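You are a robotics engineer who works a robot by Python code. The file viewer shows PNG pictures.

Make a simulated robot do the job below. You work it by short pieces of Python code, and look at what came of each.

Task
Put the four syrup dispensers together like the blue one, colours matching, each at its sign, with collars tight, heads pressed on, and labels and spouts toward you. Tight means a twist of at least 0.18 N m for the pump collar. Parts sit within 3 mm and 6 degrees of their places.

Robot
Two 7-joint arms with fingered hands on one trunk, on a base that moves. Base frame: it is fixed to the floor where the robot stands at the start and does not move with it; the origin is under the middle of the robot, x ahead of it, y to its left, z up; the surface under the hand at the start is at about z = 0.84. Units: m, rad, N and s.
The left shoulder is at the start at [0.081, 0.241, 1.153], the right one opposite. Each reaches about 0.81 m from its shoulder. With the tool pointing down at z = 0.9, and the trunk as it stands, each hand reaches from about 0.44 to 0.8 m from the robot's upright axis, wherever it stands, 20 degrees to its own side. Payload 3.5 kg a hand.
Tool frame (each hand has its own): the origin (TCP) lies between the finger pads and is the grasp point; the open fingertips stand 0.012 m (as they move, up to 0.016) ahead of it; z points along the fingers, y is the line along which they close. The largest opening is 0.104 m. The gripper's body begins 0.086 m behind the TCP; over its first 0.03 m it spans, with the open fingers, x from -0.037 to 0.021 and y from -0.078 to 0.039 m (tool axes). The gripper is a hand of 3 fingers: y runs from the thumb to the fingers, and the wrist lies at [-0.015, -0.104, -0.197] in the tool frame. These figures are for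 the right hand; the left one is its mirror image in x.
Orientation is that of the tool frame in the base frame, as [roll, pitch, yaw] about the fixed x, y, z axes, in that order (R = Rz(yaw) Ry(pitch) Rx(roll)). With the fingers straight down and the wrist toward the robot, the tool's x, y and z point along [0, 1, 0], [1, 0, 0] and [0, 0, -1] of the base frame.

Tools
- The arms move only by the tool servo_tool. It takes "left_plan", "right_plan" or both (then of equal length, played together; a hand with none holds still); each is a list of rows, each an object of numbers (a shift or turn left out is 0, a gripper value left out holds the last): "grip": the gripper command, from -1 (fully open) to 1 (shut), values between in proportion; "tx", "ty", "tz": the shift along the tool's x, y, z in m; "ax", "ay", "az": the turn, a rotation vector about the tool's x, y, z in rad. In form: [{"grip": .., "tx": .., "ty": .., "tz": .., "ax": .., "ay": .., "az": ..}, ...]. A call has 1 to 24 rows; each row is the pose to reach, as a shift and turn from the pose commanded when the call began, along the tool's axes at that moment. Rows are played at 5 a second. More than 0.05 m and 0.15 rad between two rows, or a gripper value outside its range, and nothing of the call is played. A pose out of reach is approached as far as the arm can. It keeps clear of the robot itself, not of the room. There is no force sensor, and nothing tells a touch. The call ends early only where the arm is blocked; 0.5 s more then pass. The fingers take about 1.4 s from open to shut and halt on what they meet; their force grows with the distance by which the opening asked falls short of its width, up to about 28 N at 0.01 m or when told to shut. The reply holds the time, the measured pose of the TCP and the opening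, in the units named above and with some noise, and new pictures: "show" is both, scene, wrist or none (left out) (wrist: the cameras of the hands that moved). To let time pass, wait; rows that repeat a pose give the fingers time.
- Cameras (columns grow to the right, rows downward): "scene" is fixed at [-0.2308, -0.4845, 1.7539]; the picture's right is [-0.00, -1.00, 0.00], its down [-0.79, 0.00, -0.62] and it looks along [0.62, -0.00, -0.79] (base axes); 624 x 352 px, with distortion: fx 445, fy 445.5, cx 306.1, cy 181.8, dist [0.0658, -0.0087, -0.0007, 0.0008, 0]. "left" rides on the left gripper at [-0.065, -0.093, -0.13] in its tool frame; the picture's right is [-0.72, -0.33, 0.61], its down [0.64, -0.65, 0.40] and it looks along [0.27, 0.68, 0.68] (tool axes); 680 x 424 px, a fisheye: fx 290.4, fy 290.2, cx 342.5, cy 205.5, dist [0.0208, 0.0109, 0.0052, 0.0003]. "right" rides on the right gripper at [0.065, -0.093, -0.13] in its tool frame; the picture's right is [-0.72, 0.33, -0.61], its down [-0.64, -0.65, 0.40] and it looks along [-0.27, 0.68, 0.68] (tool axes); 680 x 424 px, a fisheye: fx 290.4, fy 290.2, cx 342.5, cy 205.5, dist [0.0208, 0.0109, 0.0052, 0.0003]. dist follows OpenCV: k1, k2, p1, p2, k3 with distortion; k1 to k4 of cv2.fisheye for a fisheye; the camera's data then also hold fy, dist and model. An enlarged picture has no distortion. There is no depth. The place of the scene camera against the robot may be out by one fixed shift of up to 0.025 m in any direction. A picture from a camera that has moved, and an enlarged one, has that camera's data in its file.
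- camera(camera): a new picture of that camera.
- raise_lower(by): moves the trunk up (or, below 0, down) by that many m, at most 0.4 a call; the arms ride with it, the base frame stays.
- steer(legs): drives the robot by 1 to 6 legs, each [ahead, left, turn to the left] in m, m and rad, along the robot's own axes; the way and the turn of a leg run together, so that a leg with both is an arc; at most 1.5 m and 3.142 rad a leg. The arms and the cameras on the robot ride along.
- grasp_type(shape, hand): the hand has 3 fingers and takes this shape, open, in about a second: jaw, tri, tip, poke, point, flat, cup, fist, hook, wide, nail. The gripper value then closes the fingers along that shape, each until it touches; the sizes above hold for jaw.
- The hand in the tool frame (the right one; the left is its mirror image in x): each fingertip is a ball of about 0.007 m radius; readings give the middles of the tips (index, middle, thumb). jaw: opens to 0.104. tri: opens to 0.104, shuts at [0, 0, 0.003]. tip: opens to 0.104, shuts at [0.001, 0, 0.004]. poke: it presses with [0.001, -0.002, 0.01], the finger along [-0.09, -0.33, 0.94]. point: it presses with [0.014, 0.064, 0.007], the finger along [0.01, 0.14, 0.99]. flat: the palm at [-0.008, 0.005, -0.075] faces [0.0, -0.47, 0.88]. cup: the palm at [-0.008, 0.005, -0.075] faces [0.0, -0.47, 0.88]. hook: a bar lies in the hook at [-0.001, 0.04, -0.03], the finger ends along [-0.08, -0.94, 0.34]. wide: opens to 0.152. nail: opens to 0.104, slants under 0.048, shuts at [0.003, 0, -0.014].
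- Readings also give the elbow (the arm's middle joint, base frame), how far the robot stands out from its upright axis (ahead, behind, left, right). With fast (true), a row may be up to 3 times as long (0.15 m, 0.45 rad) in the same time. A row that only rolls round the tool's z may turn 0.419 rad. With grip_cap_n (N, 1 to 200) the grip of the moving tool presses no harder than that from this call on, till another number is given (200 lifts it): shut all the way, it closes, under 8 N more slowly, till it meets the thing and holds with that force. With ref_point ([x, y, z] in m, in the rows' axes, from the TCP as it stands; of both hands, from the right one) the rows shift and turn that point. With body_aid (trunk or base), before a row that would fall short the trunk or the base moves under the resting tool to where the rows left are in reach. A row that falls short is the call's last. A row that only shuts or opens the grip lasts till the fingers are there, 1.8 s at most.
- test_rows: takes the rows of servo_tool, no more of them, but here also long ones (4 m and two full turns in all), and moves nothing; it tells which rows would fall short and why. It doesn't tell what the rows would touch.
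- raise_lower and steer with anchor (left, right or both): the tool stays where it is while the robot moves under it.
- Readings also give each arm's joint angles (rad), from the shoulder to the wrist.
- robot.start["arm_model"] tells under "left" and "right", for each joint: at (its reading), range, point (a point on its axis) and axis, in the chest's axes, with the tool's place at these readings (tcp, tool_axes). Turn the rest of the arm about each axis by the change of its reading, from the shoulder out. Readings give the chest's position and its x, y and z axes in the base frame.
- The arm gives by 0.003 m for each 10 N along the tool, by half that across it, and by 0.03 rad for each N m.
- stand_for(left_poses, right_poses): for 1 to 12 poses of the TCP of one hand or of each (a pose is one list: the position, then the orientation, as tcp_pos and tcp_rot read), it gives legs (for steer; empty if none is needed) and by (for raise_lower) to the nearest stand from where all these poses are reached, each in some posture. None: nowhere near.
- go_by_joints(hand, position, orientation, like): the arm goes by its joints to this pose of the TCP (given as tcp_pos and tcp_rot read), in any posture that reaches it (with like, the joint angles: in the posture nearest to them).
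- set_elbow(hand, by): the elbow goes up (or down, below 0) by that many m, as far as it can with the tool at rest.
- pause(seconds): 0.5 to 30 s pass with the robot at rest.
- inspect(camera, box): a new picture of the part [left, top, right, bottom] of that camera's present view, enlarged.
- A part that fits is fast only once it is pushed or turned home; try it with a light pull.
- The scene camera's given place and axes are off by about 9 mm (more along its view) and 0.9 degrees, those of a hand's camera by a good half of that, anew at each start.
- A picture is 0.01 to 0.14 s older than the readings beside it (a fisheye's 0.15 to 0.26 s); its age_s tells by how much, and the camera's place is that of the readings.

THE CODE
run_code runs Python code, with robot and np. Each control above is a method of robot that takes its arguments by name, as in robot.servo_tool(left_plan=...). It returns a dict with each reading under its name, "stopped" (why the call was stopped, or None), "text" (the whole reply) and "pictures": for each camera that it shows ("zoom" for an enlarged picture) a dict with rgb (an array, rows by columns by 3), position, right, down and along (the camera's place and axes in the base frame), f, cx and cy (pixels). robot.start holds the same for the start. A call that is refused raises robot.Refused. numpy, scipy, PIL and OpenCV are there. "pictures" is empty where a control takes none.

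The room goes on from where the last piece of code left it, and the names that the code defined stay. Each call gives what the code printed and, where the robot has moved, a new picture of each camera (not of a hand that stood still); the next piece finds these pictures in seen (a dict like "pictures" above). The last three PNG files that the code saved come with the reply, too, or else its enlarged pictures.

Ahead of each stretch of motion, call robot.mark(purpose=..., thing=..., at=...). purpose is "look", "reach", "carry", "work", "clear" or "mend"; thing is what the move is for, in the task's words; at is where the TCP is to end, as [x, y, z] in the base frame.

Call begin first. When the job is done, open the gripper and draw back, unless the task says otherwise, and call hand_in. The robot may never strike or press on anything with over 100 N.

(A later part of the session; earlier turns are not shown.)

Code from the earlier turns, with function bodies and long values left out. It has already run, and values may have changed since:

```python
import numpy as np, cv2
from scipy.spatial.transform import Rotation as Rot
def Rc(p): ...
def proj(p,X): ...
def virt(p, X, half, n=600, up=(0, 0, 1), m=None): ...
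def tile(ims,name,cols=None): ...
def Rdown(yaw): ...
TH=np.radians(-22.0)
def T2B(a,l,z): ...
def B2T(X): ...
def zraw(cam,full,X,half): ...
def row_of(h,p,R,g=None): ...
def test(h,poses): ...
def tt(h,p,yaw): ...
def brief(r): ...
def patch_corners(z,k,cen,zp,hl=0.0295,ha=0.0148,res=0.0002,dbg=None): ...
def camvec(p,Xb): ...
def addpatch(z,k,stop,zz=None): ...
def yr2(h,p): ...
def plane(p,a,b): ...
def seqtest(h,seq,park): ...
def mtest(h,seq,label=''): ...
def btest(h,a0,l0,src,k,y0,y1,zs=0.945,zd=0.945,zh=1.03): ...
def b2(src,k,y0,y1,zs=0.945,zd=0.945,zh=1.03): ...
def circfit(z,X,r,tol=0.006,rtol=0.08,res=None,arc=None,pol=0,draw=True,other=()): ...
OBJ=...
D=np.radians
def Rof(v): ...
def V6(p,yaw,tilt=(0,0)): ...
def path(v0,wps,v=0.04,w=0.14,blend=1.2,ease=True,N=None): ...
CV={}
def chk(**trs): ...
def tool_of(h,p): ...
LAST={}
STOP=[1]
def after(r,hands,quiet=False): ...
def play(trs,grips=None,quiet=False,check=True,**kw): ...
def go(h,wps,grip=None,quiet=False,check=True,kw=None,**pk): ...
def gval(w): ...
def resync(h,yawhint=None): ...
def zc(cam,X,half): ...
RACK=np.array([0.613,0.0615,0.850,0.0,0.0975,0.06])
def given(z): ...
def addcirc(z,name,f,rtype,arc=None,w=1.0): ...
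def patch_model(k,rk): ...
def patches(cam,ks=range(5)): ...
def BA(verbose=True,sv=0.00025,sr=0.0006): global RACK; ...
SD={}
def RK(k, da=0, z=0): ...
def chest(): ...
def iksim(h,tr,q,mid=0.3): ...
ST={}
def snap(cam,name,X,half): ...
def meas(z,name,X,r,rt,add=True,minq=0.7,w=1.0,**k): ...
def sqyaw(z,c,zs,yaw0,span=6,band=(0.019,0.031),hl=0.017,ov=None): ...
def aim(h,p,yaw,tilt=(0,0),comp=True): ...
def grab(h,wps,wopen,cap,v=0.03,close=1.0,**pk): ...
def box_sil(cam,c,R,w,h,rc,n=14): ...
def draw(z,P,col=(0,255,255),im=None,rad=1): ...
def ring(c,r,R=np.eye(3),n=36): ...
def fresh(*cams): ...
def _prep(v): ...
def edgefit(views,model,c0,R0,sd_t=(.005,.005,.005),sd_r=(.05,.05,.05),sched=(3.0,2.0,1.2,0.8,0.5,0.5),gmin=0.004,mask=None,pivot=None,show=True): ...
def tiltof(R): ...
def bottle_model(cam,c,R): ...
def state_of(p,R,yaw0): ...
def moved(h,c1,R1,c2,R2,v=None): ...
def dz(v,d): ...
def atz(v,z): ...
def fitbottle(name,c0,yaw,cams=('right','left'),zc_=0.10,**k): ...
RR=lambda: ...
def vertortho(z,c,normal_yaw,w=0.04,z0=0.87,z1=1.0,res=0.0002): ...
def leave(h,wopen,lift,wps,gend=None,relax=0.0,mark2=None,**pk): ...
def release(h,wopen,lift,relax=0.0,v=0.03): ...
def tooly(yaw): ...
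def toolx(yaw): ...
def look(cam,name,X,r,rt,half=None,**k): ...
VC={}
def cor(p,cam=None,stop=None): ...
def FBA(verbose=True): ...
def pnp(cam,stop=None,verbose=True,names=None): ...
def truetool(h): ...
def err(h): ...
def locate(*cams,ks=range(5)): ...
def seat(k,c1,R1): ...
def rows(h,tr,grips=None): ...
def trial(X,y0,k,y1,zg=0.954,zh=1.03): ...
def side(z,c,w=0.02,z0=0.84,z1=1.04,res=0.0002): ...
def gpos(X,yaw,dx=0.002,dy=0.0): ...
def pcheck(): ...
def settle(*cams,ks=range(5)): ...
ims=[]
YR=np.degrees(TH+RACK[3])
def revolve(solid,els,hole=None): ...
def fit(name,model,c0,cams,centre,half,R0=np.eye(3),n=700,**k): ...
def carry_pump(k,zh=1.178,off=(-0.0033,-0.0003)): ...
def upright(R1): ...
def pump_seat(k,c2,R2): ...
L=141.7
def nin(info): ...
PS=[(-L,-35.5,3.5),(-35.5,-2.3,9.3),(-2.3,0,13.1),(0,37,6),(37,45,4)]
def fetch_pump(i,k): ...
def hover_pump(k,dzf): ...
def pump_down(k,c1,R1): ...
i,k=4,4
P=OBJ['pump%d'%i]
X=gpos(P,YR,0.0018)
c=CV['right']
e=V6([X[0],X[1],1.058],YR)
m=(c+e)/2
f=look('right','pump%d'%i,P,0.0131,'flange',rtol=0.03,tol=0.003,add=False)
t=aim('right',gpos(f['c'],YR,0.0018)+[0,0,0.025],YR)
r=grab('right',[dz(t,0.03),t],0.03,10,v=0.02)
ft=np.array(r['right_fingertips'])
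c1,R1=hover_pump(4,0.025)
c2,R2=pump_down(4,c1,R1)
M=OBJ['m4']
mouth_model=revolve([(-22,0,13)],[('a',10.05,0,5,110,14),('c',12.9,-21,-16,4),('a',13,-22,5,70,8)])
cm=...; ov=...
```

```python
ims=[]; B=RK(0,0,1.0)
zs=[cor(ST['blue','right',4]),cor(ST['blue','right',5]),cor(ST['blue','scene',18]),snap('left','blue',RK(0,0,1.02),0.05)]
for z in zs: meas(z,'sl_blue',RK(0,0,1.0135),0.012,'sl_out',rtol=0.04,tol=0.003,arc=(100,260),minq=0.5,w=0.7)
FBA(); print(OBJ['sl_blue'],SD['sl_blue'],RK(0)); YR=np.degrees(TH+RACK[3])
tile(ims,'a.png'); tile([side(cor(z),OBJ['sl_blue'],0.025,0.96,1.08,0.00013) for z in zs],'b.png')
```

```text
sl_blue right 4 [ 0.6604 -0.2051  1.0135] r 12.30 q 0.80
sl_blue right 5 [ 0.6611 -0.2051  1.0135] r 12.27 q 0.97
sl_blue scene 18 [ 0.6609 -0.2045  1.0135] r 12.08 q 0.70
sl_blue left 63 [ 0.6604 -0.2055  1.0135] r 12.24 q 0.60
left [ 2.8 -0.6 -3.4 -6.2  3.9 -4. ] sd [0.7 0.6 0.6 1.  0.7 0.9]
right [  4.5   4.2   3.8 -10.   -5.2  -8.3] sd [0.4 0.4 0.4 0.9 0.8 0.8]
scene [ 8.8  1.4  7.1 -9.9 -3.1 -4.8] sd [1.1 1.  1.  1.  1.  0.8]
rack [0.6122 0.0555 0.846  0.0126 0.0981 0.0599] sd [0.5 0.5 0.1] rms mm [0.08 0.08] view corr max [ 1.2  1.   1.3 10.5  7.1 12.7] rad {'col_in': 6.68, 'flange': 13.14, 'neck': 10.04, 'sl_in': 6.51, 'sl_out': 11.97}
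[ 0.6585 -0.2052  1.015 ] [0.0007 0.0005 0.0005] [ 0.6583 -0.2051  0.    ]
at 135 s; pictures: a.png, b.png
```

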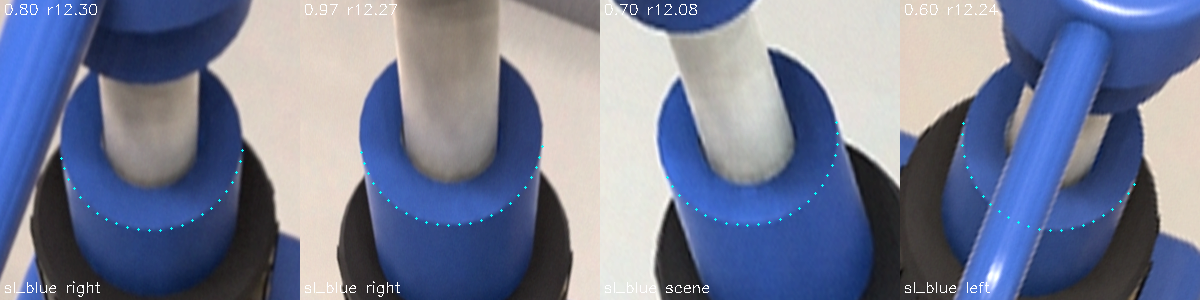

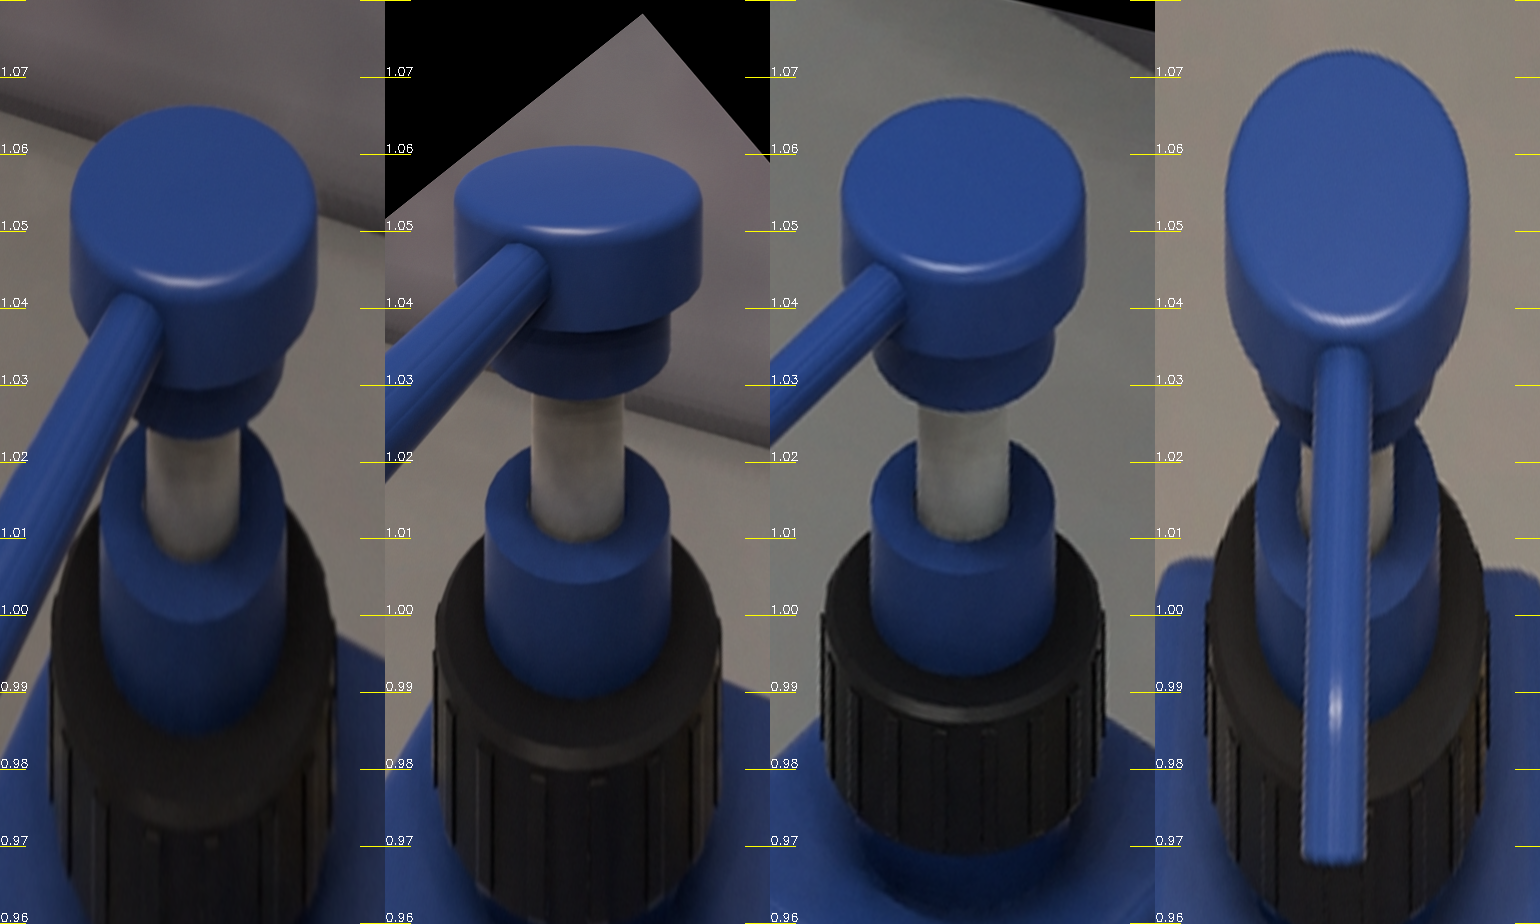

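```python
lib17=r'''
def rounded(r,ztop,rc,sign=1):
    return (r,ztop,rc,sign)
def head_mod(r=16,h1=12.5,h2=20,r2=12,rc=2.0):
    base=revolve([(-h1,-0.6,r),(-h2,-h1,r2)],[('c',r,-h1+1.5,-rc-0.5,6),('a',r-0.1,-h1+0.1,5,75,9),('c',r2,-h2+1,-h1-1,4),('a',r2-0.1,-h2+0.1,5,75,8)])
    def model(cam,c,R):
        P,N=base(cam,c,R); d=R.T@(np.array(cam)-c); a=np.arctan2(d[1],d[0]); P=list(P);N=list(N)
        for t in a+np.radians(np.linspace(100,260,22)):
            u=np.array([np.cos(t),np.sin(t),0]); q=(r-rc)*1e-3*u+[0,0,-rc*1e-3]; v=d-q; ph=np.arctan2(-(v@u),v[2]); n=np.cos(ph)*u+np.sin(ph)*np.array([0,0,1.])
            P.append(q+rc*1e-3*n); N.append(n)
        return np.array(P),np.array(N)
    return model
def collar_mod(r=18.0,h=18.0,rh=6.67,hole=True,ch=1.0):
    els=[('a',r-ch*0.6,-ch*0.25,112,176,11),('a',r,-h+0.1,4,72,10),('c',r+0.25,-h+3,-3,7)]
    if hole: els.append(('a',rh,0,8,172,9))
    return revolve([(-h,0,r)],els)
def sleeve_mod(r=12.0,h=13.2,rh=6.52):
    return revolve([(-h,0,r)],[('a',r,0,5,175,16),('a',r,-h,4,75,8),('c',r,-h+1,-1.5,6),('a',rh,0,8,172,9)])
def nin(info): return sum(a for a,b in eval(info.split('inliers ')[1].split(' sd')[0]))
'''
open('lib.py','a').write(lib17); exec(lib17)
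zs=[cor(z) for z in zs]; Bc=OBJ['sl_blue']*[1,1,0]
vh=[virt(z,Bc+[0,0,1.046],0.026,500) for z in zs]; best=[]
for r_ in (15.7,16.0):
  for h1 in (12,12.6,13.2):
    for h2 in (19.5,20.2,21,21.8):
        o=edgefit(vh,head_mod(r_,h1,h2),Bc+[0,0,1.0555],np.eye(3),sd_t=(.0005,.0005,.002),sd_r=(.002,.002,1e-4),sched=(1.2,0.7,0.4)); best.append((nin(o[3]),r_,h1,h2,np.round(o[0],4).tolist()))
print(*sorted(best)[::-1][:4],sep='\n'); b=max(best); HEADP=b[1:4]
o=edgefit(vh,head_mod(*HEADP),b[4],np.eye(3),sd_t=(.0005,.0005,.002),sd_r=(.002,.002,1e-4),sched=(0.7,0.4)); ov=o[2]
vc=[virt(z,Bc+[0,0,0.994],0.028,500) for z in zs]; best=[]
for r_ in (17.7,18.0,18.3):
  for h in (17,18,19,20):
        o=edgefit(vc,collar_mod(r_,h,hole=False),Bc+[0,0,1.0015],np.eye(3),sd_t=(.0005,.0005,.002),sd_r=(.002,.002,1e-4),sched=(1.2,0.7,0.4)); best.append((nin(o[3]),r_,h,np.round(o[0],4).tolist()))
print(*sorted(best)[::-1][:4],sep='\n'); b=max(best); COLP=b[1:3]
o=edgefit(vc,collar_mod(*COLP,hole=False),b[3],np.eye(3),sd_t=(.0005,.0005,.002),sd_r=(.002,.002,1e-4),sched=(0.7,0.4)); tile(ov+o[2],'a.png',4)
```

```text
(223, 15.7, 12.6, 21, [0.6584, -0.2052, 1.0569])
(214, 15.7, 13.2, 21, [0.6584, -0.2052, 1.0569])
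(212, 16.0, 12, 21, [0.6584, -0.2051, 1.0567])
(208, 15.7, 12, 21, [0.6585, -0.2052, 1.0569])
(167, 18.0, 18, [0.6583, -0.2052, 1.002])
(160, 18.0, 19, [0.6583, -0.2053, 1.0029])
(150, 18.3, 17, [0.6586, -0.2051, 1.0009])
(150, 17.7, 18, [0.6583, -0.2052, 1.0015])
at 135 s; pictures: a.png
```

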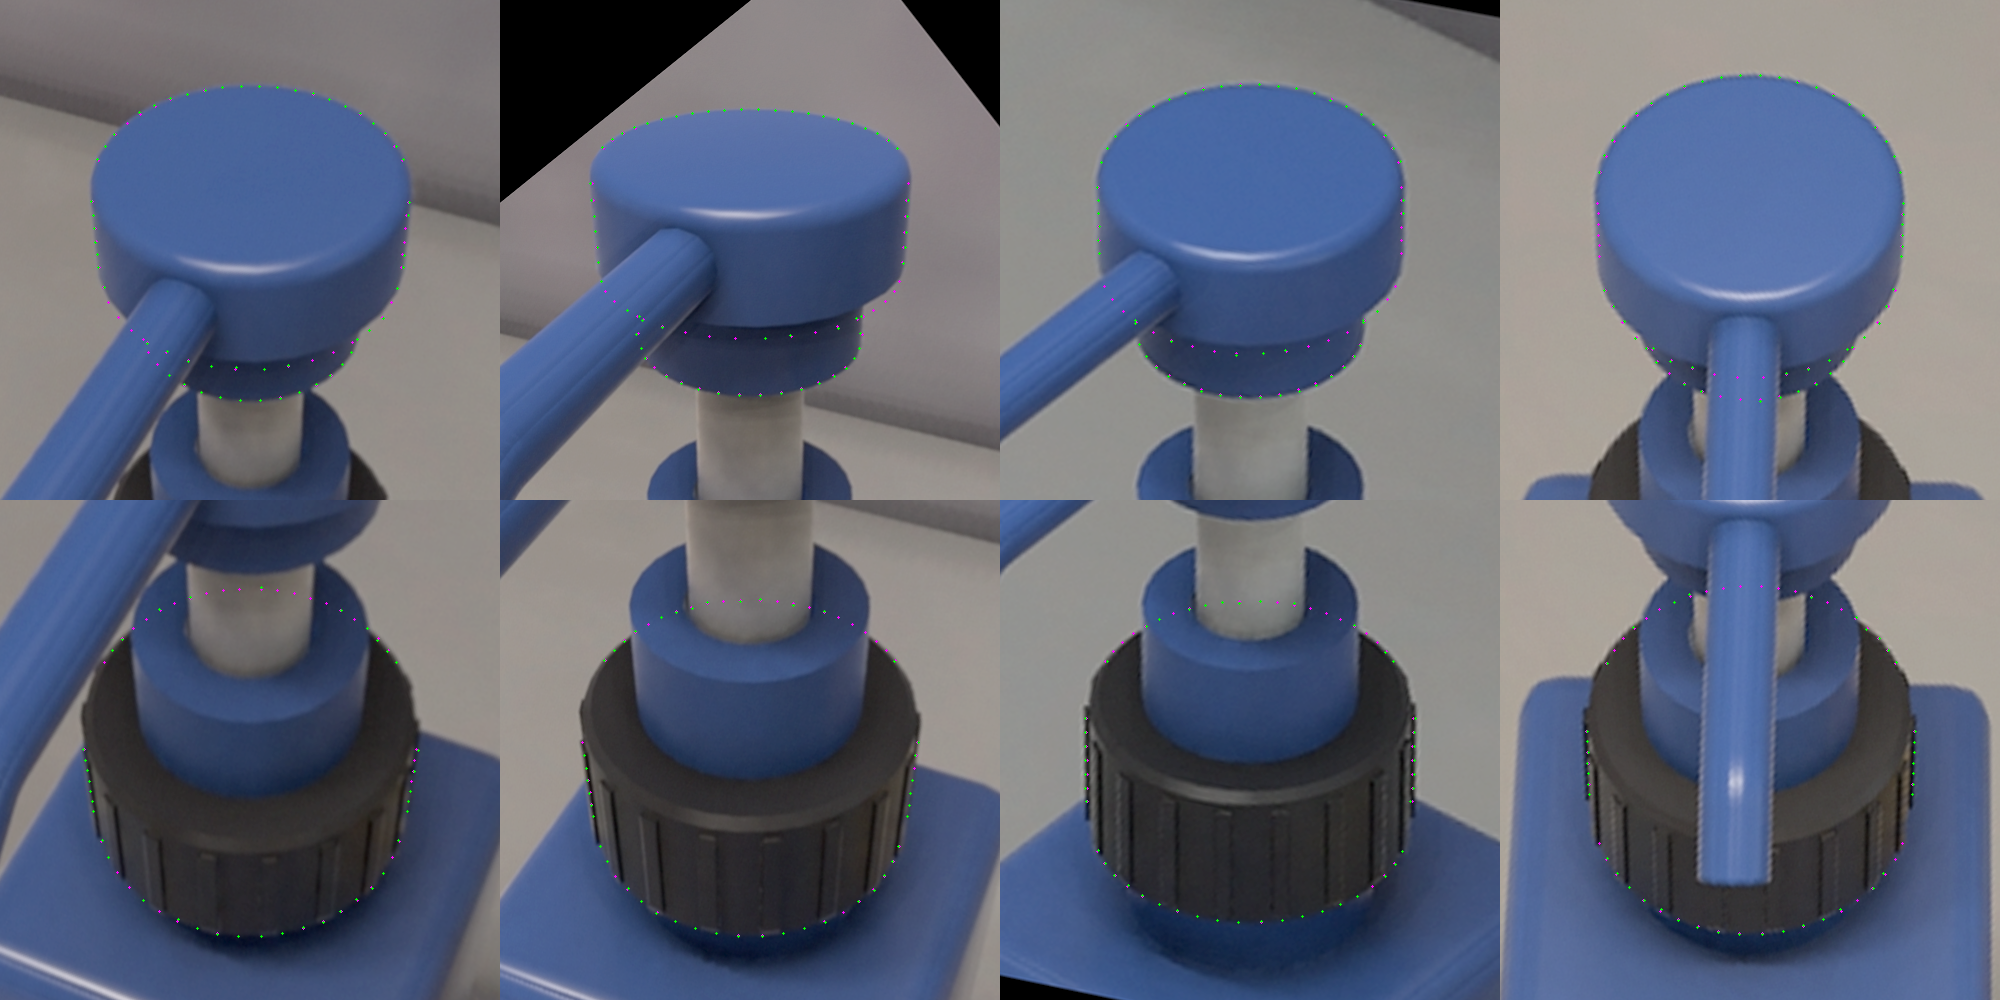

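```python
HEADP=(15.85,11.5,21); head_model=head_mod(*HEADP); collar_model=collar_mod(18,18); sleeve_model=sleeve_mod()
print(B2T(OBJ['col4']),B2T(OBJ['pump2']),OBJ['col4'])
c=CV['right']; C4=OBJ['col4']; M=OBJ['m3']
for y0,y1,y2 in ((54,40,-115),(54,50,-120),(54,60,-125)):
    a=path(c,[atz(c,1.07),V6([C4[0],C4[1],1.0],y0),V6([C4[0],C4[1],0.856],y0),V6([C4[0],C4[1],1.0],y0),V6([M[0],M[1],1.07],y1),V6([M[0],M[1],0.998],y1),V6([M[0],M[1],0.998],y2)]); print(y0,y1,y2,chk(right=a)[1][:200])
```

```text
[ 0.5259 -0.4798  0.858 ] [ 0.6039 -0.4832  0.9911] [ 0.3079 -0.6419  0.858 ]
54 40 -115 every row is in reach
54 50 -120 every row is in reach
54 60 -125 every row is in reach
at 135 s; pictures: scene
```

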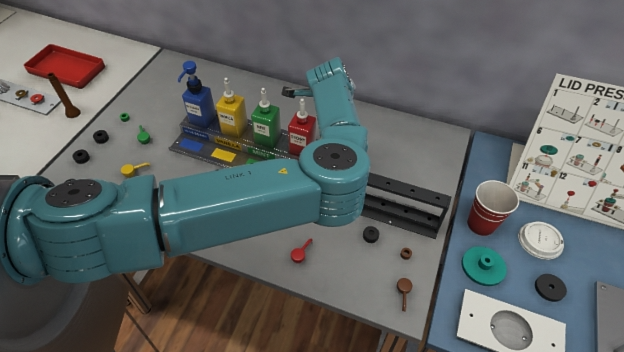

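```python
c=CV['right']; robot.mark(purpose='clear',thing='pump',at=[float(c[0]),float(c[1]),1.065])
release('right',0.04,0.045)
X=gpos(C4,54,0.0015,0.001); robot.mark(purpose='reach',thing='pump collar',at=[float(X[0]),float(X[1]),0.856])
r=go('right',[V6([0.43,-0.60,1.06],10),V6([X[0]-0.005,X[1],0.99],50),V6([X[0],X[1],0.88],54)],grip=gval(0.058),v=0.04)
settle('right','left','scene'); print(LAST['right_fingertips'])
ims=[]; look('right','sl_yellow',OBJ['sl_yellow'],0.012,'sl_out',rtol=0.04,tol=0.003); look('right','sl_red',OBJ['sl_red'],0.012,'sl_out',rtol=0.04,tol=0.003)
cc,Rcc,ov=fit('col4',collar_model,C4,['right','scene'],-0.005,0.04,sd_t=(.003,.003,.0003),sd_r=(1e-3,1e-3,1e-4),sched=(2.5,1.5,0.8,0.4)); tile(ov,'a.png'); print(C4)
```

```text
right tcp [ 0.5164 -0.5652  1.067 ] -cmd mm [-0.3 -0.2  1.1] rot mrad [-5.2  0.1  0.7] yaw -21.3 open 0.0403 q [1.335, 1.347, -1.335, 1.417, 1.189, -0.932, 0.552] t 137.4
right tcp [ 0.3071 -0.6398  0.8818] -cmd mm [-0.2  0.3  1.8] rot mrad [ 2.7 -5.4  3. ] yaw 54.0 open 0.0561 q [0.824, 1.107, -1.562, 0.211, 2.834, -1.442, -2.19] t 140.5
right settled: true-cmd [-0.5  1.1  1.1] [ 3.6 -1.6  2.6] pnp [-0.4 -0.4  0.2  1.  -1.4  1.9] 3
left settled: true-cmd [-1.4  0.   0.7] [ 0.2 -0.8 -1.7] pnp [-0.1 -0.  -0.  -0.1 -0.1 -0.4] 5
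[[0.0052, 0.0357, 0.004], [-0.0109, 0.0358, 0.0045], [0.0002, -0.0375, 0.0025]]
sl_yellow right 66 [ 0.3657 -0.5056  0.853 ] r 11.89 q 0.99
sl_red right 66 [ 0.3027 -0.3034  0.853 ] r 11.91 q 0.94
col4 [ 0.3076 -0.6419  0.858 ] tilt [0.1 0. ] inliers [(56, 74), (51, 74)] sd [0.08 0.03 0.12 0.99 0.99 0.1 ]
[ 0.3079 -0.6419  0.858 ]
at 141 s; pictures: scene, right, a.png
```

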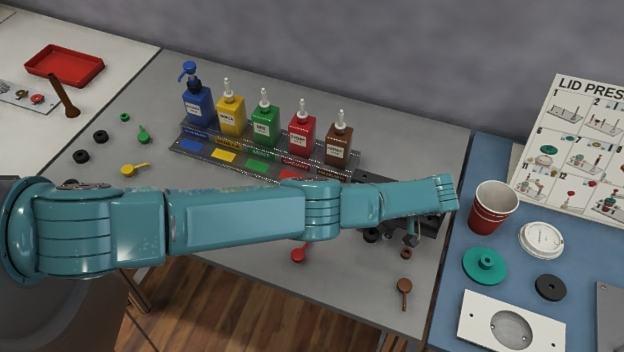

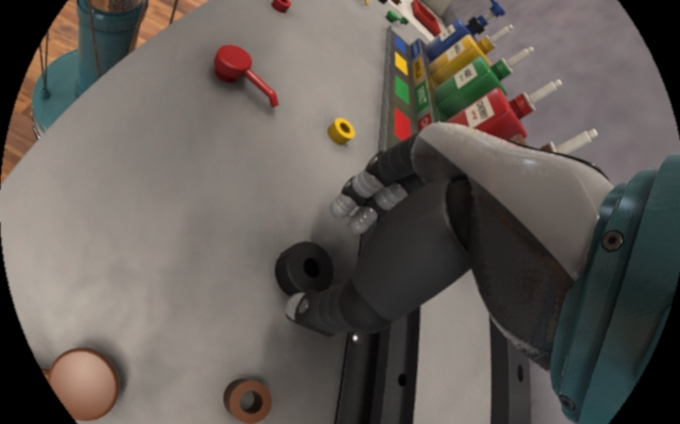

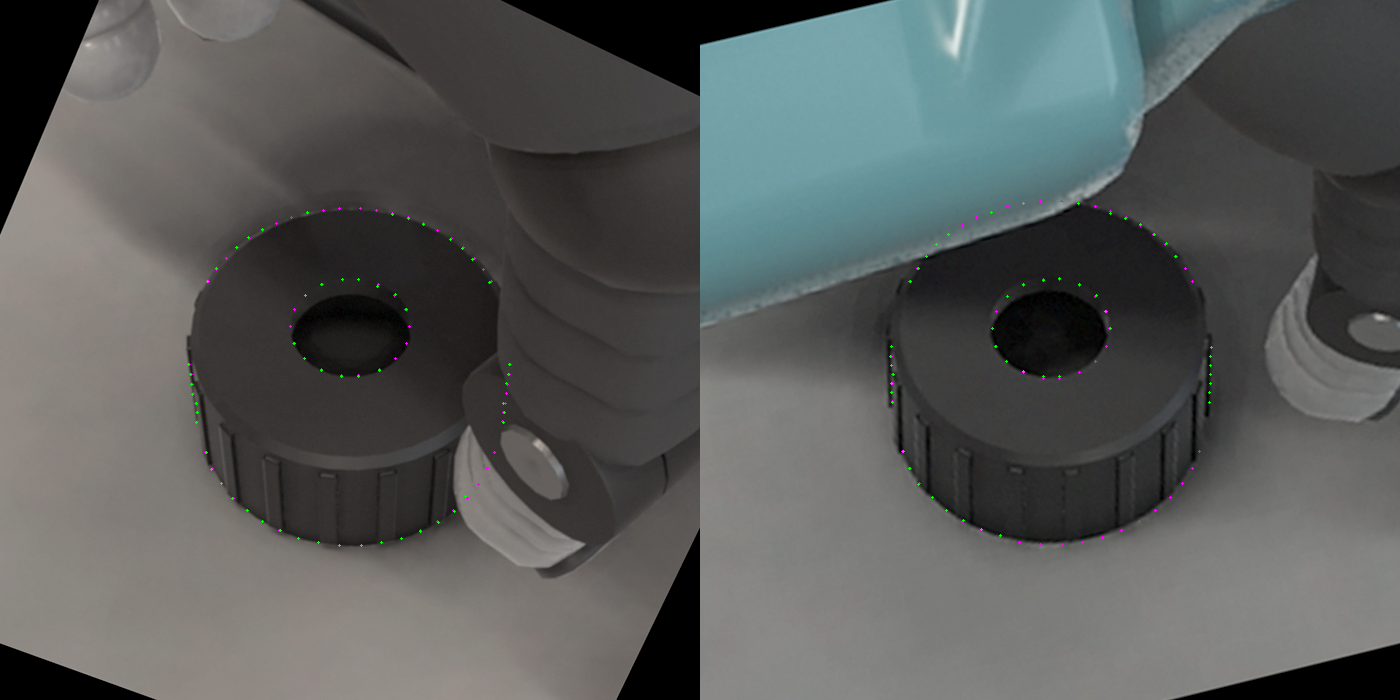

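```python
def tipview(z,t,R,ft,half=0.035,n=600):
    v=virt(z,t+R@[0,0,0.0],half,n); im=v['rgb'].copy(); im=np.clip(255*(im/255.)**0.7,0,255).astype(np.uint8)
    for f in ft:
        P=t+R@np.array(f); u=proj(v,P); rr=v['f']*0.007/((P-v['position'])@v['along']); cv2.circle(im,(int(u[0]),int(u[1])),int(rr),(0,255,255),1)
    return im
t,R=truetool('right'); ft=LAST['right_fingertips']; out=[]
for c in ('right','scene'):
    z=zc(c,t,0.055); out.append(tipview(z,t,R,ft,0.05))
def oldtool(z):
    g=z['given']; Rg=Rc(g); e=VC.get(('right',z['stop']),np.zeros(6)); R2=Rg@Rot.from_rotvec(e[3:]).as_matrix()
    return tool_of('right',dict(position=g['position']+Rg@e[:3],right=R2[:,0],down=R2[:,1],along=R2[:,2]))
ks=sorted(k[2] for k in ST if k[0]=='pumpin' and k[1]=='left'); print(ks)
for st,ft in ((ks[-1],[[0.0067,0.0023,0.0038],[-0.0117,0.01,0.004],[-0.001,-0.0084,0.0039]]),(ks[-3],[[0.0052,0.0041,0.0039],[-0.0108,0.0079,0.004],[0.0004,-0.0102,0.0026]])):
    t_,R_=oldtool(ST['pumpin','right',st])
    for c in ('right','left'): out.append(tipview(cor(ST['pumpin',c,st]),t_,R_,ft,0.03))
tile(out,'a.png',3)
```

```text
[31, 33, 41, 43, 51, 53, 61, 63]
at 141 s; pictures: a.png
```

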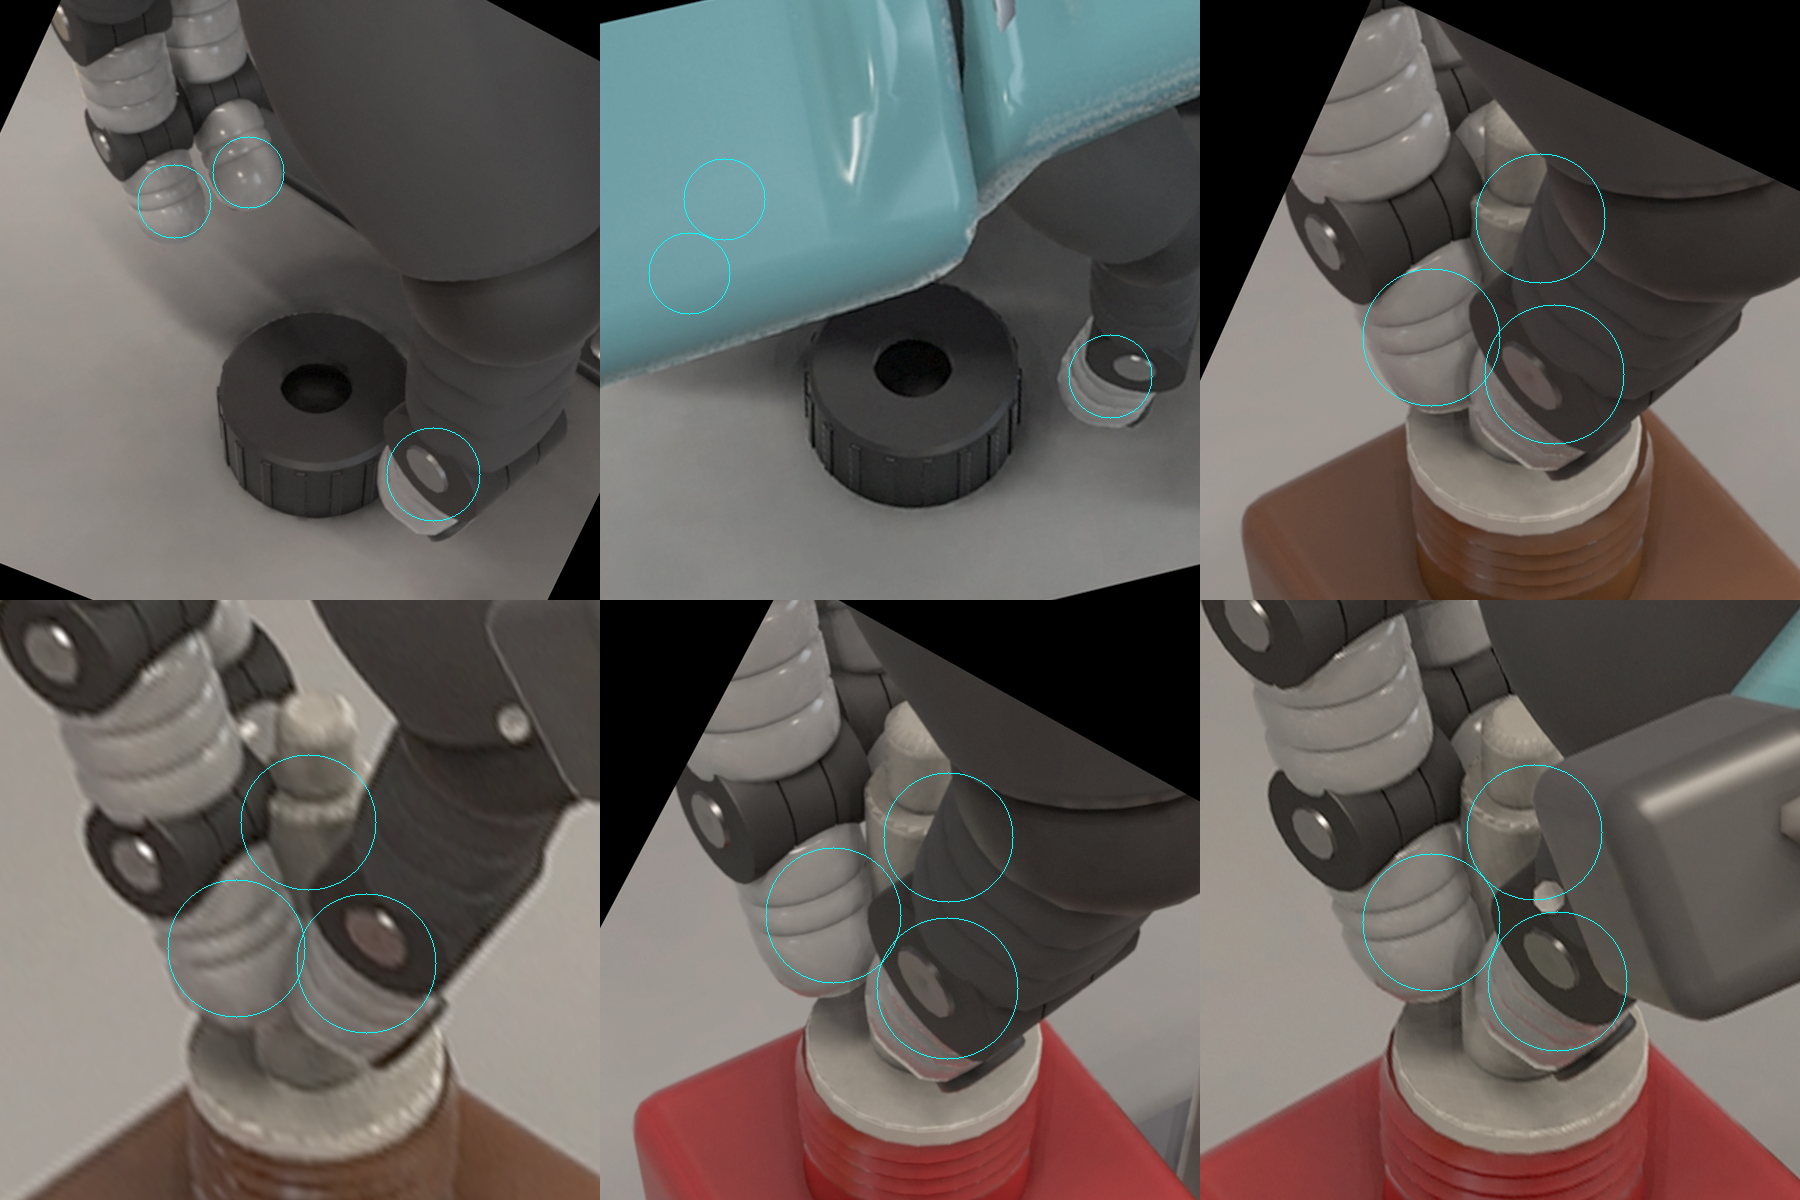

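```python
X=gpos(cc,54,0.0015,0.001); t=aim('right',[X[0],X[1],0.8555],54); t[4:]=0; t[3]=CV['right'][3]; print(np.round((t-CV['right'])*1e3,1))
r=grab('right',[t],0.052,15,v=0.015); print(r['right_fingertips'],r['chest position'])
settle('right','scene'); 
c1,R1,ov=fit('col4',collar_model,cc,['right','scene'],-0.005,0.04,sd_t=(.003,.003,.0005),sd_r=(.02,.02,1e-4),sched=(2.5,1.5,0.8,0.4)); tile(ov,'a.png')
t,R=truetool('right'); INH=R.T@(c1-t); print('in tool',INH)
```

```text
[  0.3  -1.1 -25.6   0.    0.    0. ]
Traceback (most recent call last):
  File "code80", line 2, in <module>
    r=grab('right',[t],0.052,15,v=0.015); print(r['right_fingertips'],r['chest position'])
  File "code28", line 11, in grab
    return play({h:tr},{h:g},grip_cap_n=cap)
Exception: not in reach: right hand would fall short: row 1, 2, 3, 4, 5, 6 (row 1: the arm is stretched; short by 0.004 m and 0.0 rad; the last pose is in reach with the trunk moved by -0.15 m
at 141 s; pictures: scene
```

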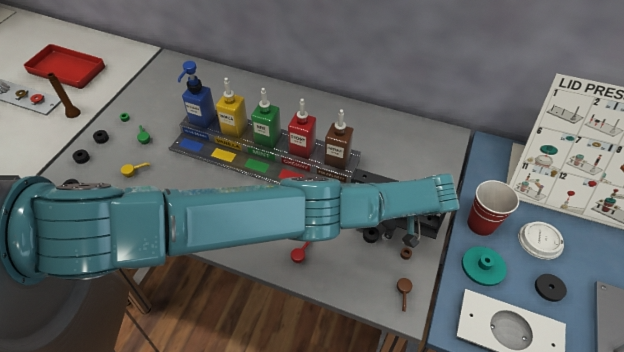

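```python
r=robot.raise_lower(by=-0.08,anchor='right'); print(r['text'])
LEFTMOVED=STOP[0]+1
CV['left'][2]-=0.08
after(r,['right','left'])
```

```text
clock: 143.5
left_tcp_pos: [0.4083, -0.0122, 1.2784]
left_tcp_rot: [-3.14, 0.0, 1.569]
left_opening: 0.1039
left_shape: jaw
left_fingertips: [[-0.0059, 0.0574, 0.0036], [0.0106, 0.0588, 0.004], [0.0003, -0.0588, 0.0025]]
left_joint angles: [2.089, 0.126, -1.121, 1.707, 1.372, -2.009, 1.482]
left_elbow: [0.334, 0.2524, 1.3554]
right_tcp_pos: [0.3075, -0.6391, 0.8798]
right_tcp_rot: [3.139, 0.001, 2.516]
right_opening: 0.0561
right_shape: jaw
right_fingertips: [[0.0052, 0.0357, 0.004], [-0.0109, 0.0358, 0.0045], [0.0002, -0.0375, 0.0025]]
right_joint angles: [1.011, 1.522, -1.534, 0.866, 2.672, -1.264, -1.983]
right_elbow: [0.0961, -0.538, 1.1989]
trunk travel left (down, up): [-0.319, 0.435]
robot x, y, heading: [-0.001, -0.0028, 0.001]
stands out: [0.485, 0.24, 0.313, 0.791]
chest position: [0.0396, -0.0003, 1.2266]
chest axes: [[0.9938, 0.0, -0.1112], [0.0, 1.0, 0.0], [0.1112, 0.0, 0.9938]]
right tcp [ 0.3066 -0.6404  0.8818] -cmd mm [-0.6 -0.2  1.8] rot mrad [ 1.5 -4.1  2.3] yaw 54.0 open 0.0561 q [1.011, 1.522, -1.534, 0.866, 2.672, -1.264, -1.983] t 143.5
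left tcp [ 0.4087 -0.013   1.2789] -cmd mm [-2.4  0.3  1.2] rot mrad [-1.4  1.  -1.6] yaw 0.0 open 0.1039 q [2.089, 0.126, -1.121, 1.707, 1.372, -2.009, 1.482] t 143.5
at 144 s; pictures: scene, left
```

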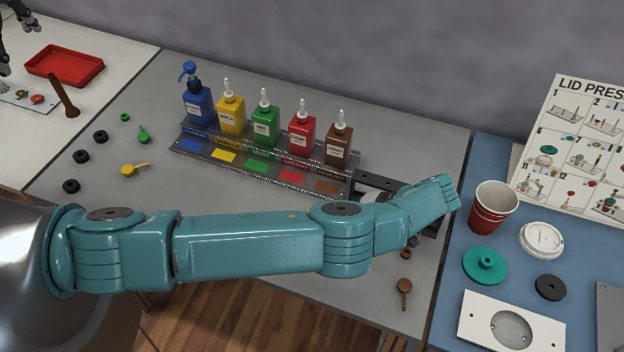

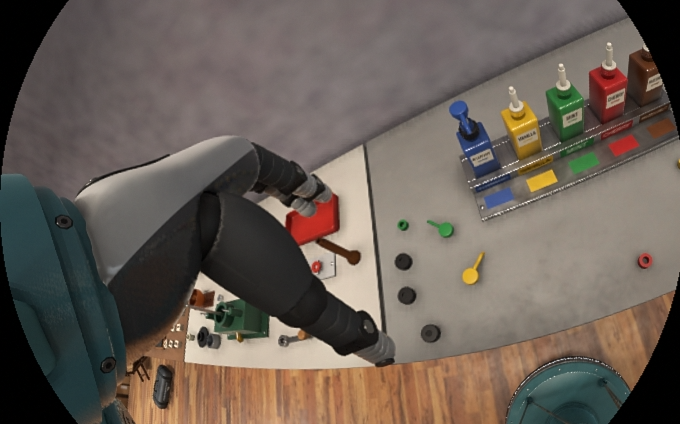

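```python
settle('right','left','scene')
cc,Rcc,ov=fit('col4',collar_model,C4,['right'],-0.005,0.04,sd_t=(.003,.003,.0002),sd_r=(1e-3,1e-3,1e-4),sched=(2.5,1.5,0.8,0.4))
X=gpos(cc,54,0.0015,0.001); t=aim('right',[X[0],X[1],0.8555],54); t[4:]=0; t[3]=CV['right'][3]; print(np.round((t-CV['right'])*1e3,1))
r=grab('right',[t],0.052,15,v=0.015); print(r['right_fingertips'],r['chest position'])
settle('right','scene'); 
c1,R1,ov=fit('col4',collar_model,cc,['right'],-0.005,0.04,sd_t=(.003,.003,.0003),sd_r=(.02,.02,1e-4),sched=(2.5,1.5,0.8,0.4)); tile(ov,'a.png')
t,R=truetool('right'); INH=R.T@(c1-t); print('in tool',INH)
```

```text
right settled: true-cmd [-0.9  0.6  1. ] [ 3.3 -1.7  2.2] pnp [-0.4 -0.4  0.3  1.1 -1.4  1.9] 3
left settled: true-cmd [-1.2  0.2  0.8] [ 0.5 -0.9 -2.2] pnp [ 0.2 -0.3  0.4  1.6 -2.4  0.8] 5
col4 [ 0.3076 -0.6419  0.858 ] tilt [ 0.1 -0. ] inliers [(57, 74)] sd [0.11 0.07 0.17 1.   0.99 0.1 ]
[  0.7  -0.6 -25.5   0.    0.    0. ]
right tcp [ 0.3079 -0.6393  0.8556] -cmd mm [-0.   1.5  1.1] rot mrad [ 2.3 -0.8  1.2] yaw 54.0 open 0.0303 q [0.951, 1.456, -1.552, 0.782, 2.738, -1.253, -2.047] t 146.6
[[0.0073, 0.0199, 0.0038], [-0.0114, 0.0211, 0.0033], [-0.0005, -0.0231, 0.0025]] [0.04, -0.0003, 1.2266]
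right settled: true-cmd [-0.3  1.9  0.5] [ 3.8 -1.1  2.1] pnp [-0.6  0.2  0.3  1.6  0.3  0. ] 4
col4 [ 0.3095 -0.6408  0.8579] tilt [-20.5   1.3] inliers [(55, 74)] sd [0.18 0.1  0.22 7.16 6.64 0.1 ]
in tool [-0.0026 -0.0005 -0.003 ]
at 147 s; pictures: scene, right, a.png
```

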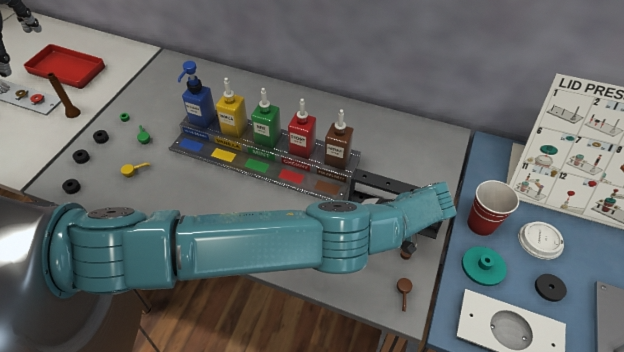

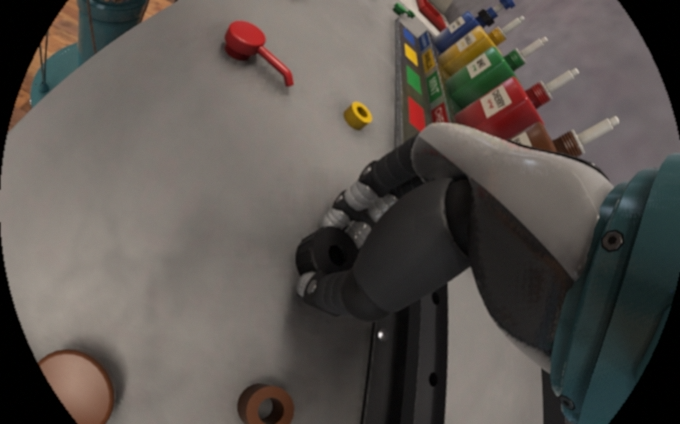

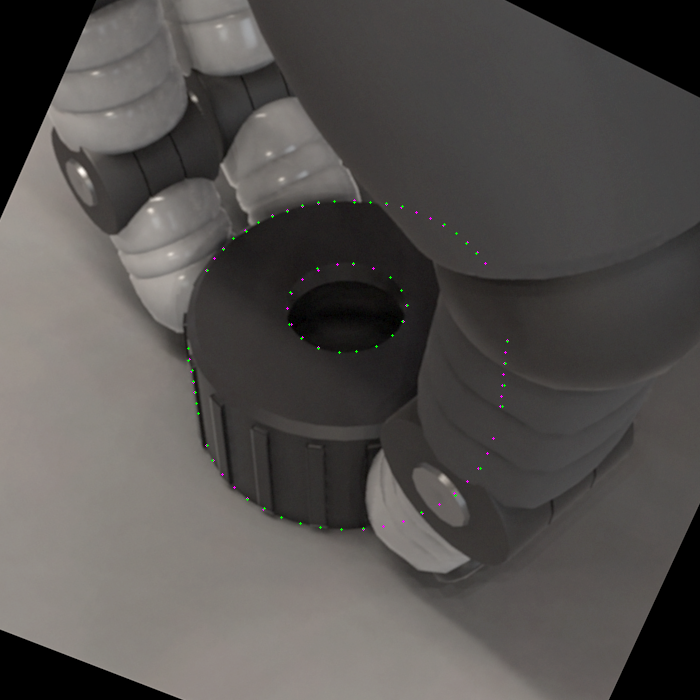

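```python
stem_model=revolve(PS,[('a',13.0,0,95,170,8),('a',13.0,-2.3,4,70,8),('c',6.0,3,35,12),('c',4.0,38.5,43,4),('a',3.4,44.7,110,175,4)])
settle('left','scene'); STEM={}; ovs=[]
for k in (1,2,3,4):
    c_,R_,ov=fit('stem%d'%k,stem_model,OBJ['m%d'%k]+[0,0,0.0023],['left','scene'],0.02,0.036,n=500,sd_t=(.001,.001,.001),sd_r=(.015,.015,1e-4),sched=(2,1.2,0.7,0.4)); ovs+=ov
    STEM[k]=(c_,R_); print('   flange-mouth',np.round((c_-OBJ['m%d'%k])*1e3,1),'step-mouth',np.round((c_+R_[:,2]*0.037-OBJ['m%d'%k])*1e3,1))
tile(ovs[0::2]+ovs[1::2],'a.png',4)
```

```text
left settled: true-cmd [-1.3  0.2  0.7] [ 0.6 -0.7 -2.2] pnp [ 0.2 -0.3  0.4  1.5 -2.4  0.8] 5
stem1 [ 0.6231 -0.2966  0.9979] tilt [-1. -1.] inliers [(47, 68), (50, 68)] sd [0.1  0.05 0.09 1.94 4.05 0.1 ]
   flange-mouth [-0.7 -0.5  2.2] step-mouth [-0.7 -0.5 39.2]
stem2 [ 0.5881 -0.3879  0.9979] tilt [-2.1 -5.7] inliers [(44, 68), (48, 68)] sd [0.09 0.06 0.1  2.45 3.51 0.1 ]
   flange-mouth [ 0.3 -0.4  2.3] step-mouth [ 0.1 -0.3 39.3]
stem3 [ 0.5512 -0.4805  0.9979] tilt [-2.6 -3.9] inliers [(51, 68), (52, 68)] sd [0.08 0.06 0.08 2.08 3.05 0.1 ]
   flange-mouth [-1.2 -0.4  2.2] step-mouth [-1.3 -0.3 39.2]
stem4 [ 0.5156 -0.57    0.9978] tilt [-2.3 -7. ] inliers [(54, 68), (44, 68)] sd [0.07 0.08 0.07 2.88 2.94 0.1 ]
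   flange-mouth [-0.2  0.3  2.1] step-mouth [-0.5  0.4 39.1]
at 147 s; pictures: a.png
```

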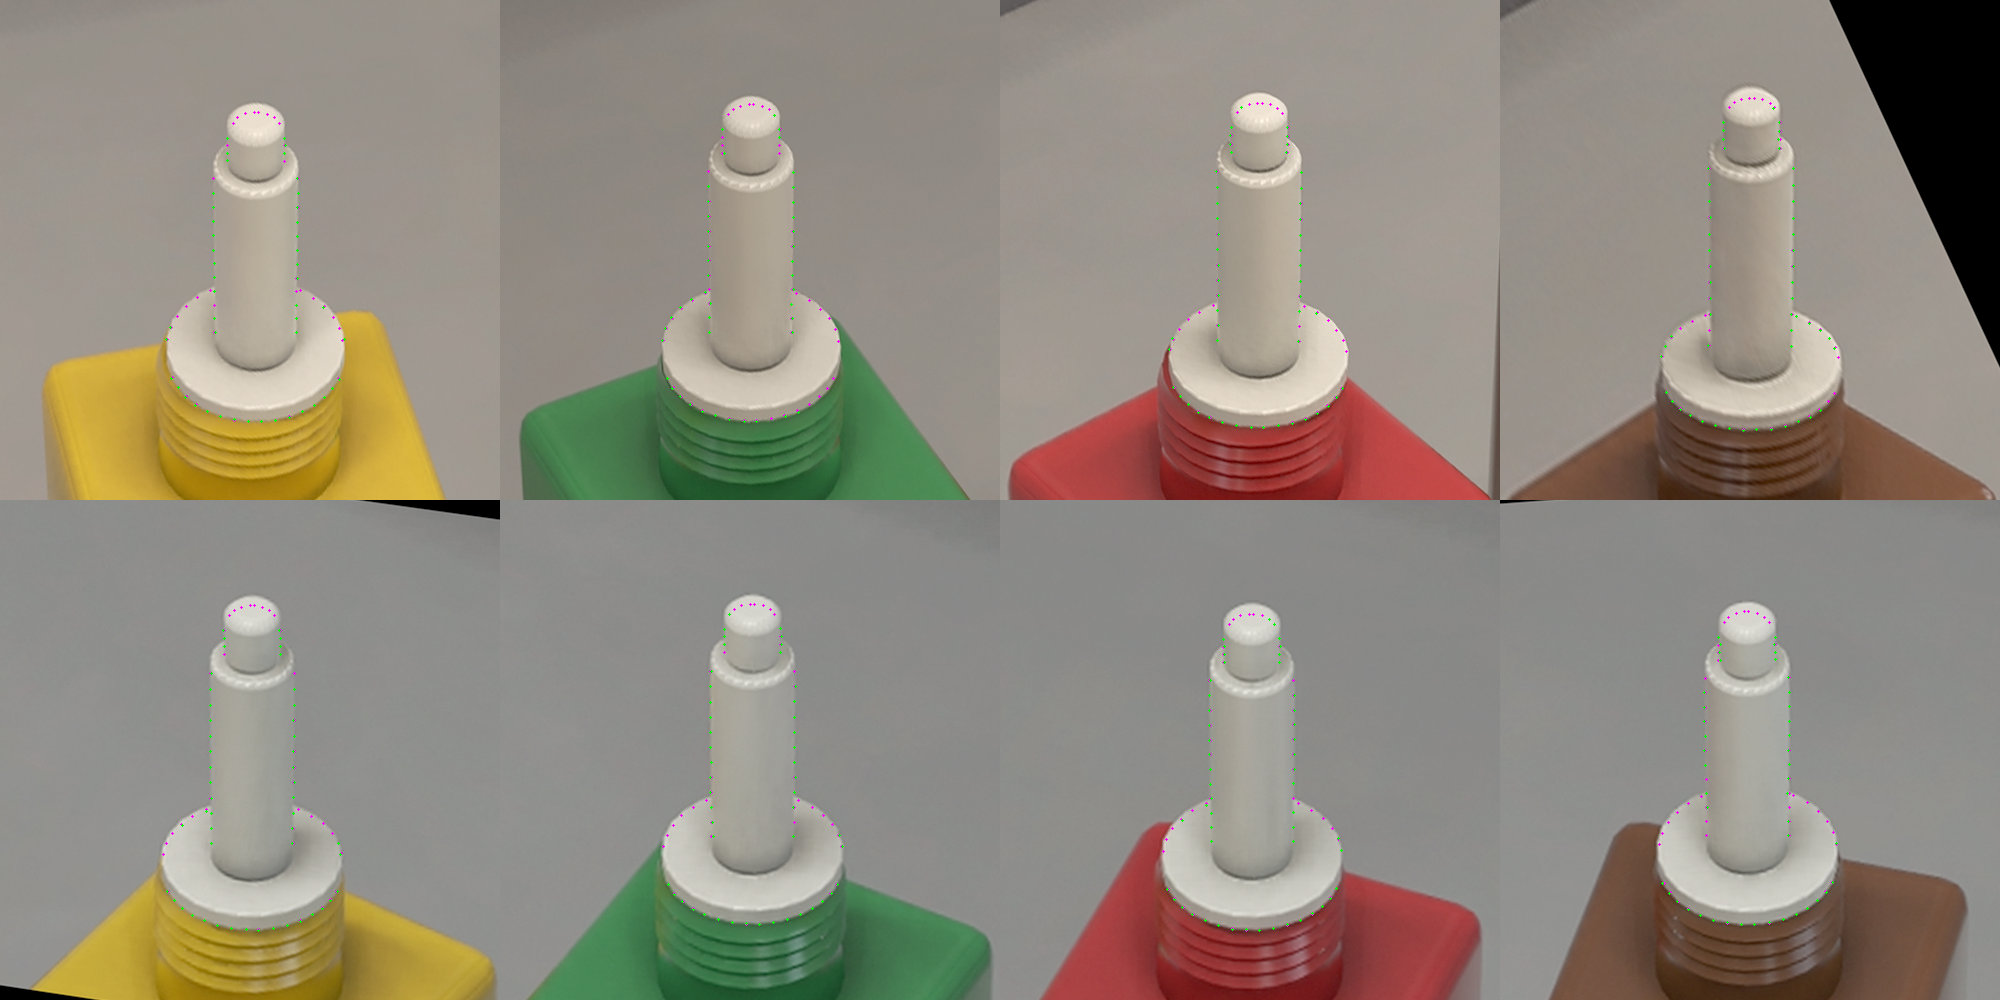

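```python
PS=[(-L,-35.5,3.5),(-35.5,-2.3,9.3),(-2.3,0,13.1),(0,38,6),(38,46.8,4)]
stem_model=revolve(PS,[('a',13.0,0,95,170,8),('a',13.0,-2.3,4,70,8),('c',6.0,3,35,12),('c',4.0,39.5,44.5,4),('a',3.4,46.4,110,175,4)])
stemlow_model=revolve(PS,[('a',13.0,0,95,170,8),('a',13.0,-2.3,4,70,8),('c',6.0,1,22,12)])
def over(P,yaw,inh,z):
    R=Rdown(D(yaw)); X=np.array(P)-R@np.array([inh[0],inh[1],0]); return V6([X[0],X[1],z],yaw)
S3=STEM[3][0]; e=over(S3,50,INH,1.0485); c=CV['right'].copy()
robot.mark(purpose='carry',thing='pump collar onto the red bottle',at=[float(e[0]),float(e[1]),1.005])
m=c+(e-c)*0.25; m[2]=1.05; m2=c+(e-c)*0.6; m2[2]=1.085; m3=atz(e,1.085)
tr=path(c,[atz(c,0.985),m,m2,m3,e],v=0.035,blend=0.55); print(len(tr)); print(tr[-7:,:3]-e[:3]); print(chk(right=np.vstack([tr,dz(e,-0.03),dz(e,-0.05)])))
```

```text
16
[[-0.1139 -0.0765  0.0294]
 [-0.0868 -0.0583  0.0363]
 [-0.059  -0.0397  0.0365]
 [-0.0313 -0.021   0.0365]
 [-0.0044 -0.0029  0.0321]
 [ 0.     -0.      0.01  ]
 [ 0.      0.      0.    ]]
(True, 'every row is in reach')
at 147 s; pictures: scene
```

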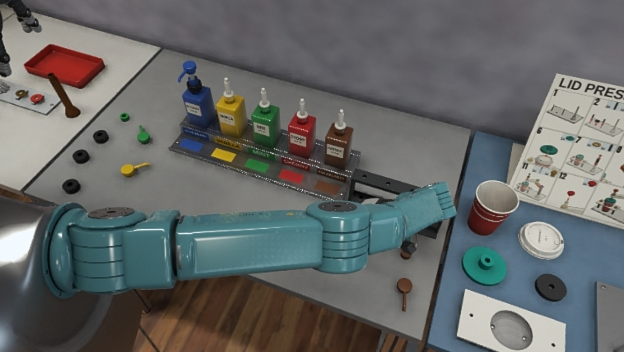

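```python
def onto(c,wps,e,h=0.024,**k):
    a=path(c,wps+[dz(e,h)],**k); return np.vstack([a,dz(e,h*0.62),dz(e,h*0.25),e])
tr=onto(c,[atz(c,0.985),m,m2],e,v=0.035,blend=0.55)
r=play({'right':tr}); print(r['right_fingertips'])
settle('right','left','scene'); t,R=truetool('right')
def pair(h,k,model,c0,cams,half=0.04,sdz=0.0005,**kk):
    c1,R1,o1=fit('held',model,c0,cams,-0.008,half*0.8,n=600,sd_t=(.002,.002,sdz),sd_r=(.025,.025,1e-4),sched=(2.5,1.5,0.8,0.4),**kk)
    cs,Rs,o2=fit('stem',stemlow_model,STEM[k][0],cams,0.008,0.03,n=600,sd_t=(.001,.001,.0002),sd_r=(.004,.004,1e-4),sched=(1.5,0.8,0.4))
    tile(o1+o2,'a.png',len(o1)); print('held-stem mm',np.round((c1-cs)*1e3,1),'stem moved',np.round((cs-STEM[k][0])*1e3,1)); return c1,R1,cs,Rs
c1,R1,cs,Rs=pair('right',3,collar_model,t+R@INH,['right','left']); print('in tool',R.T@(c1-t))
```

```text
right tcp [ 0.5497 -0.4776  1.0496] -cmd mm [0.2 0.8 1.1] rot mrad [ 3.5 -0.   2.8] yaw 50.0 open 0.029 q [1.41, 1.04, -0.948, 0.932, 1.785, -1.459, -1.031] t 151.1
[[0.007, 0.0189, 0.0036], [-0.0106, 0.0208, 0.0027], [-0.0005, -0.0231, 0.0025]]
right settled: true-cmd [0.4 1.3 0.8] [ 3.8 -0.   1.3] pnp [-0.2 -0.2  0.4 -0.9  0.8  1.7] 4
left settled: true-cmd [-0.5  0.1  1.1] [ 0.8  1.2 -1.8] pnp [ 0.8  0.   0.3 -1.   1.7  0.5] 4
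held [ 0.5521 -0.4793  1.0521] tilt [11.8 21.5] inliers [(55, 74), (68, 74)] sd [0.06 0.06 0.06 4.67 5.17 0.1 ]
stem [ 0.5515 -0.4804  0.998 ] tilt [-0.4  1.6] inliers [(29, 52), (46, 52)] sd [0.05 0.05 0.08 3.09 3.41 0.1 ]
held-stem mm [ 0.7  1.  54.1] stem moved [0.3 0.1 0.1]
in tool [-0.003  -0.0002 -0.0029]
at 152 s; pictures: scene, right, a.png
```

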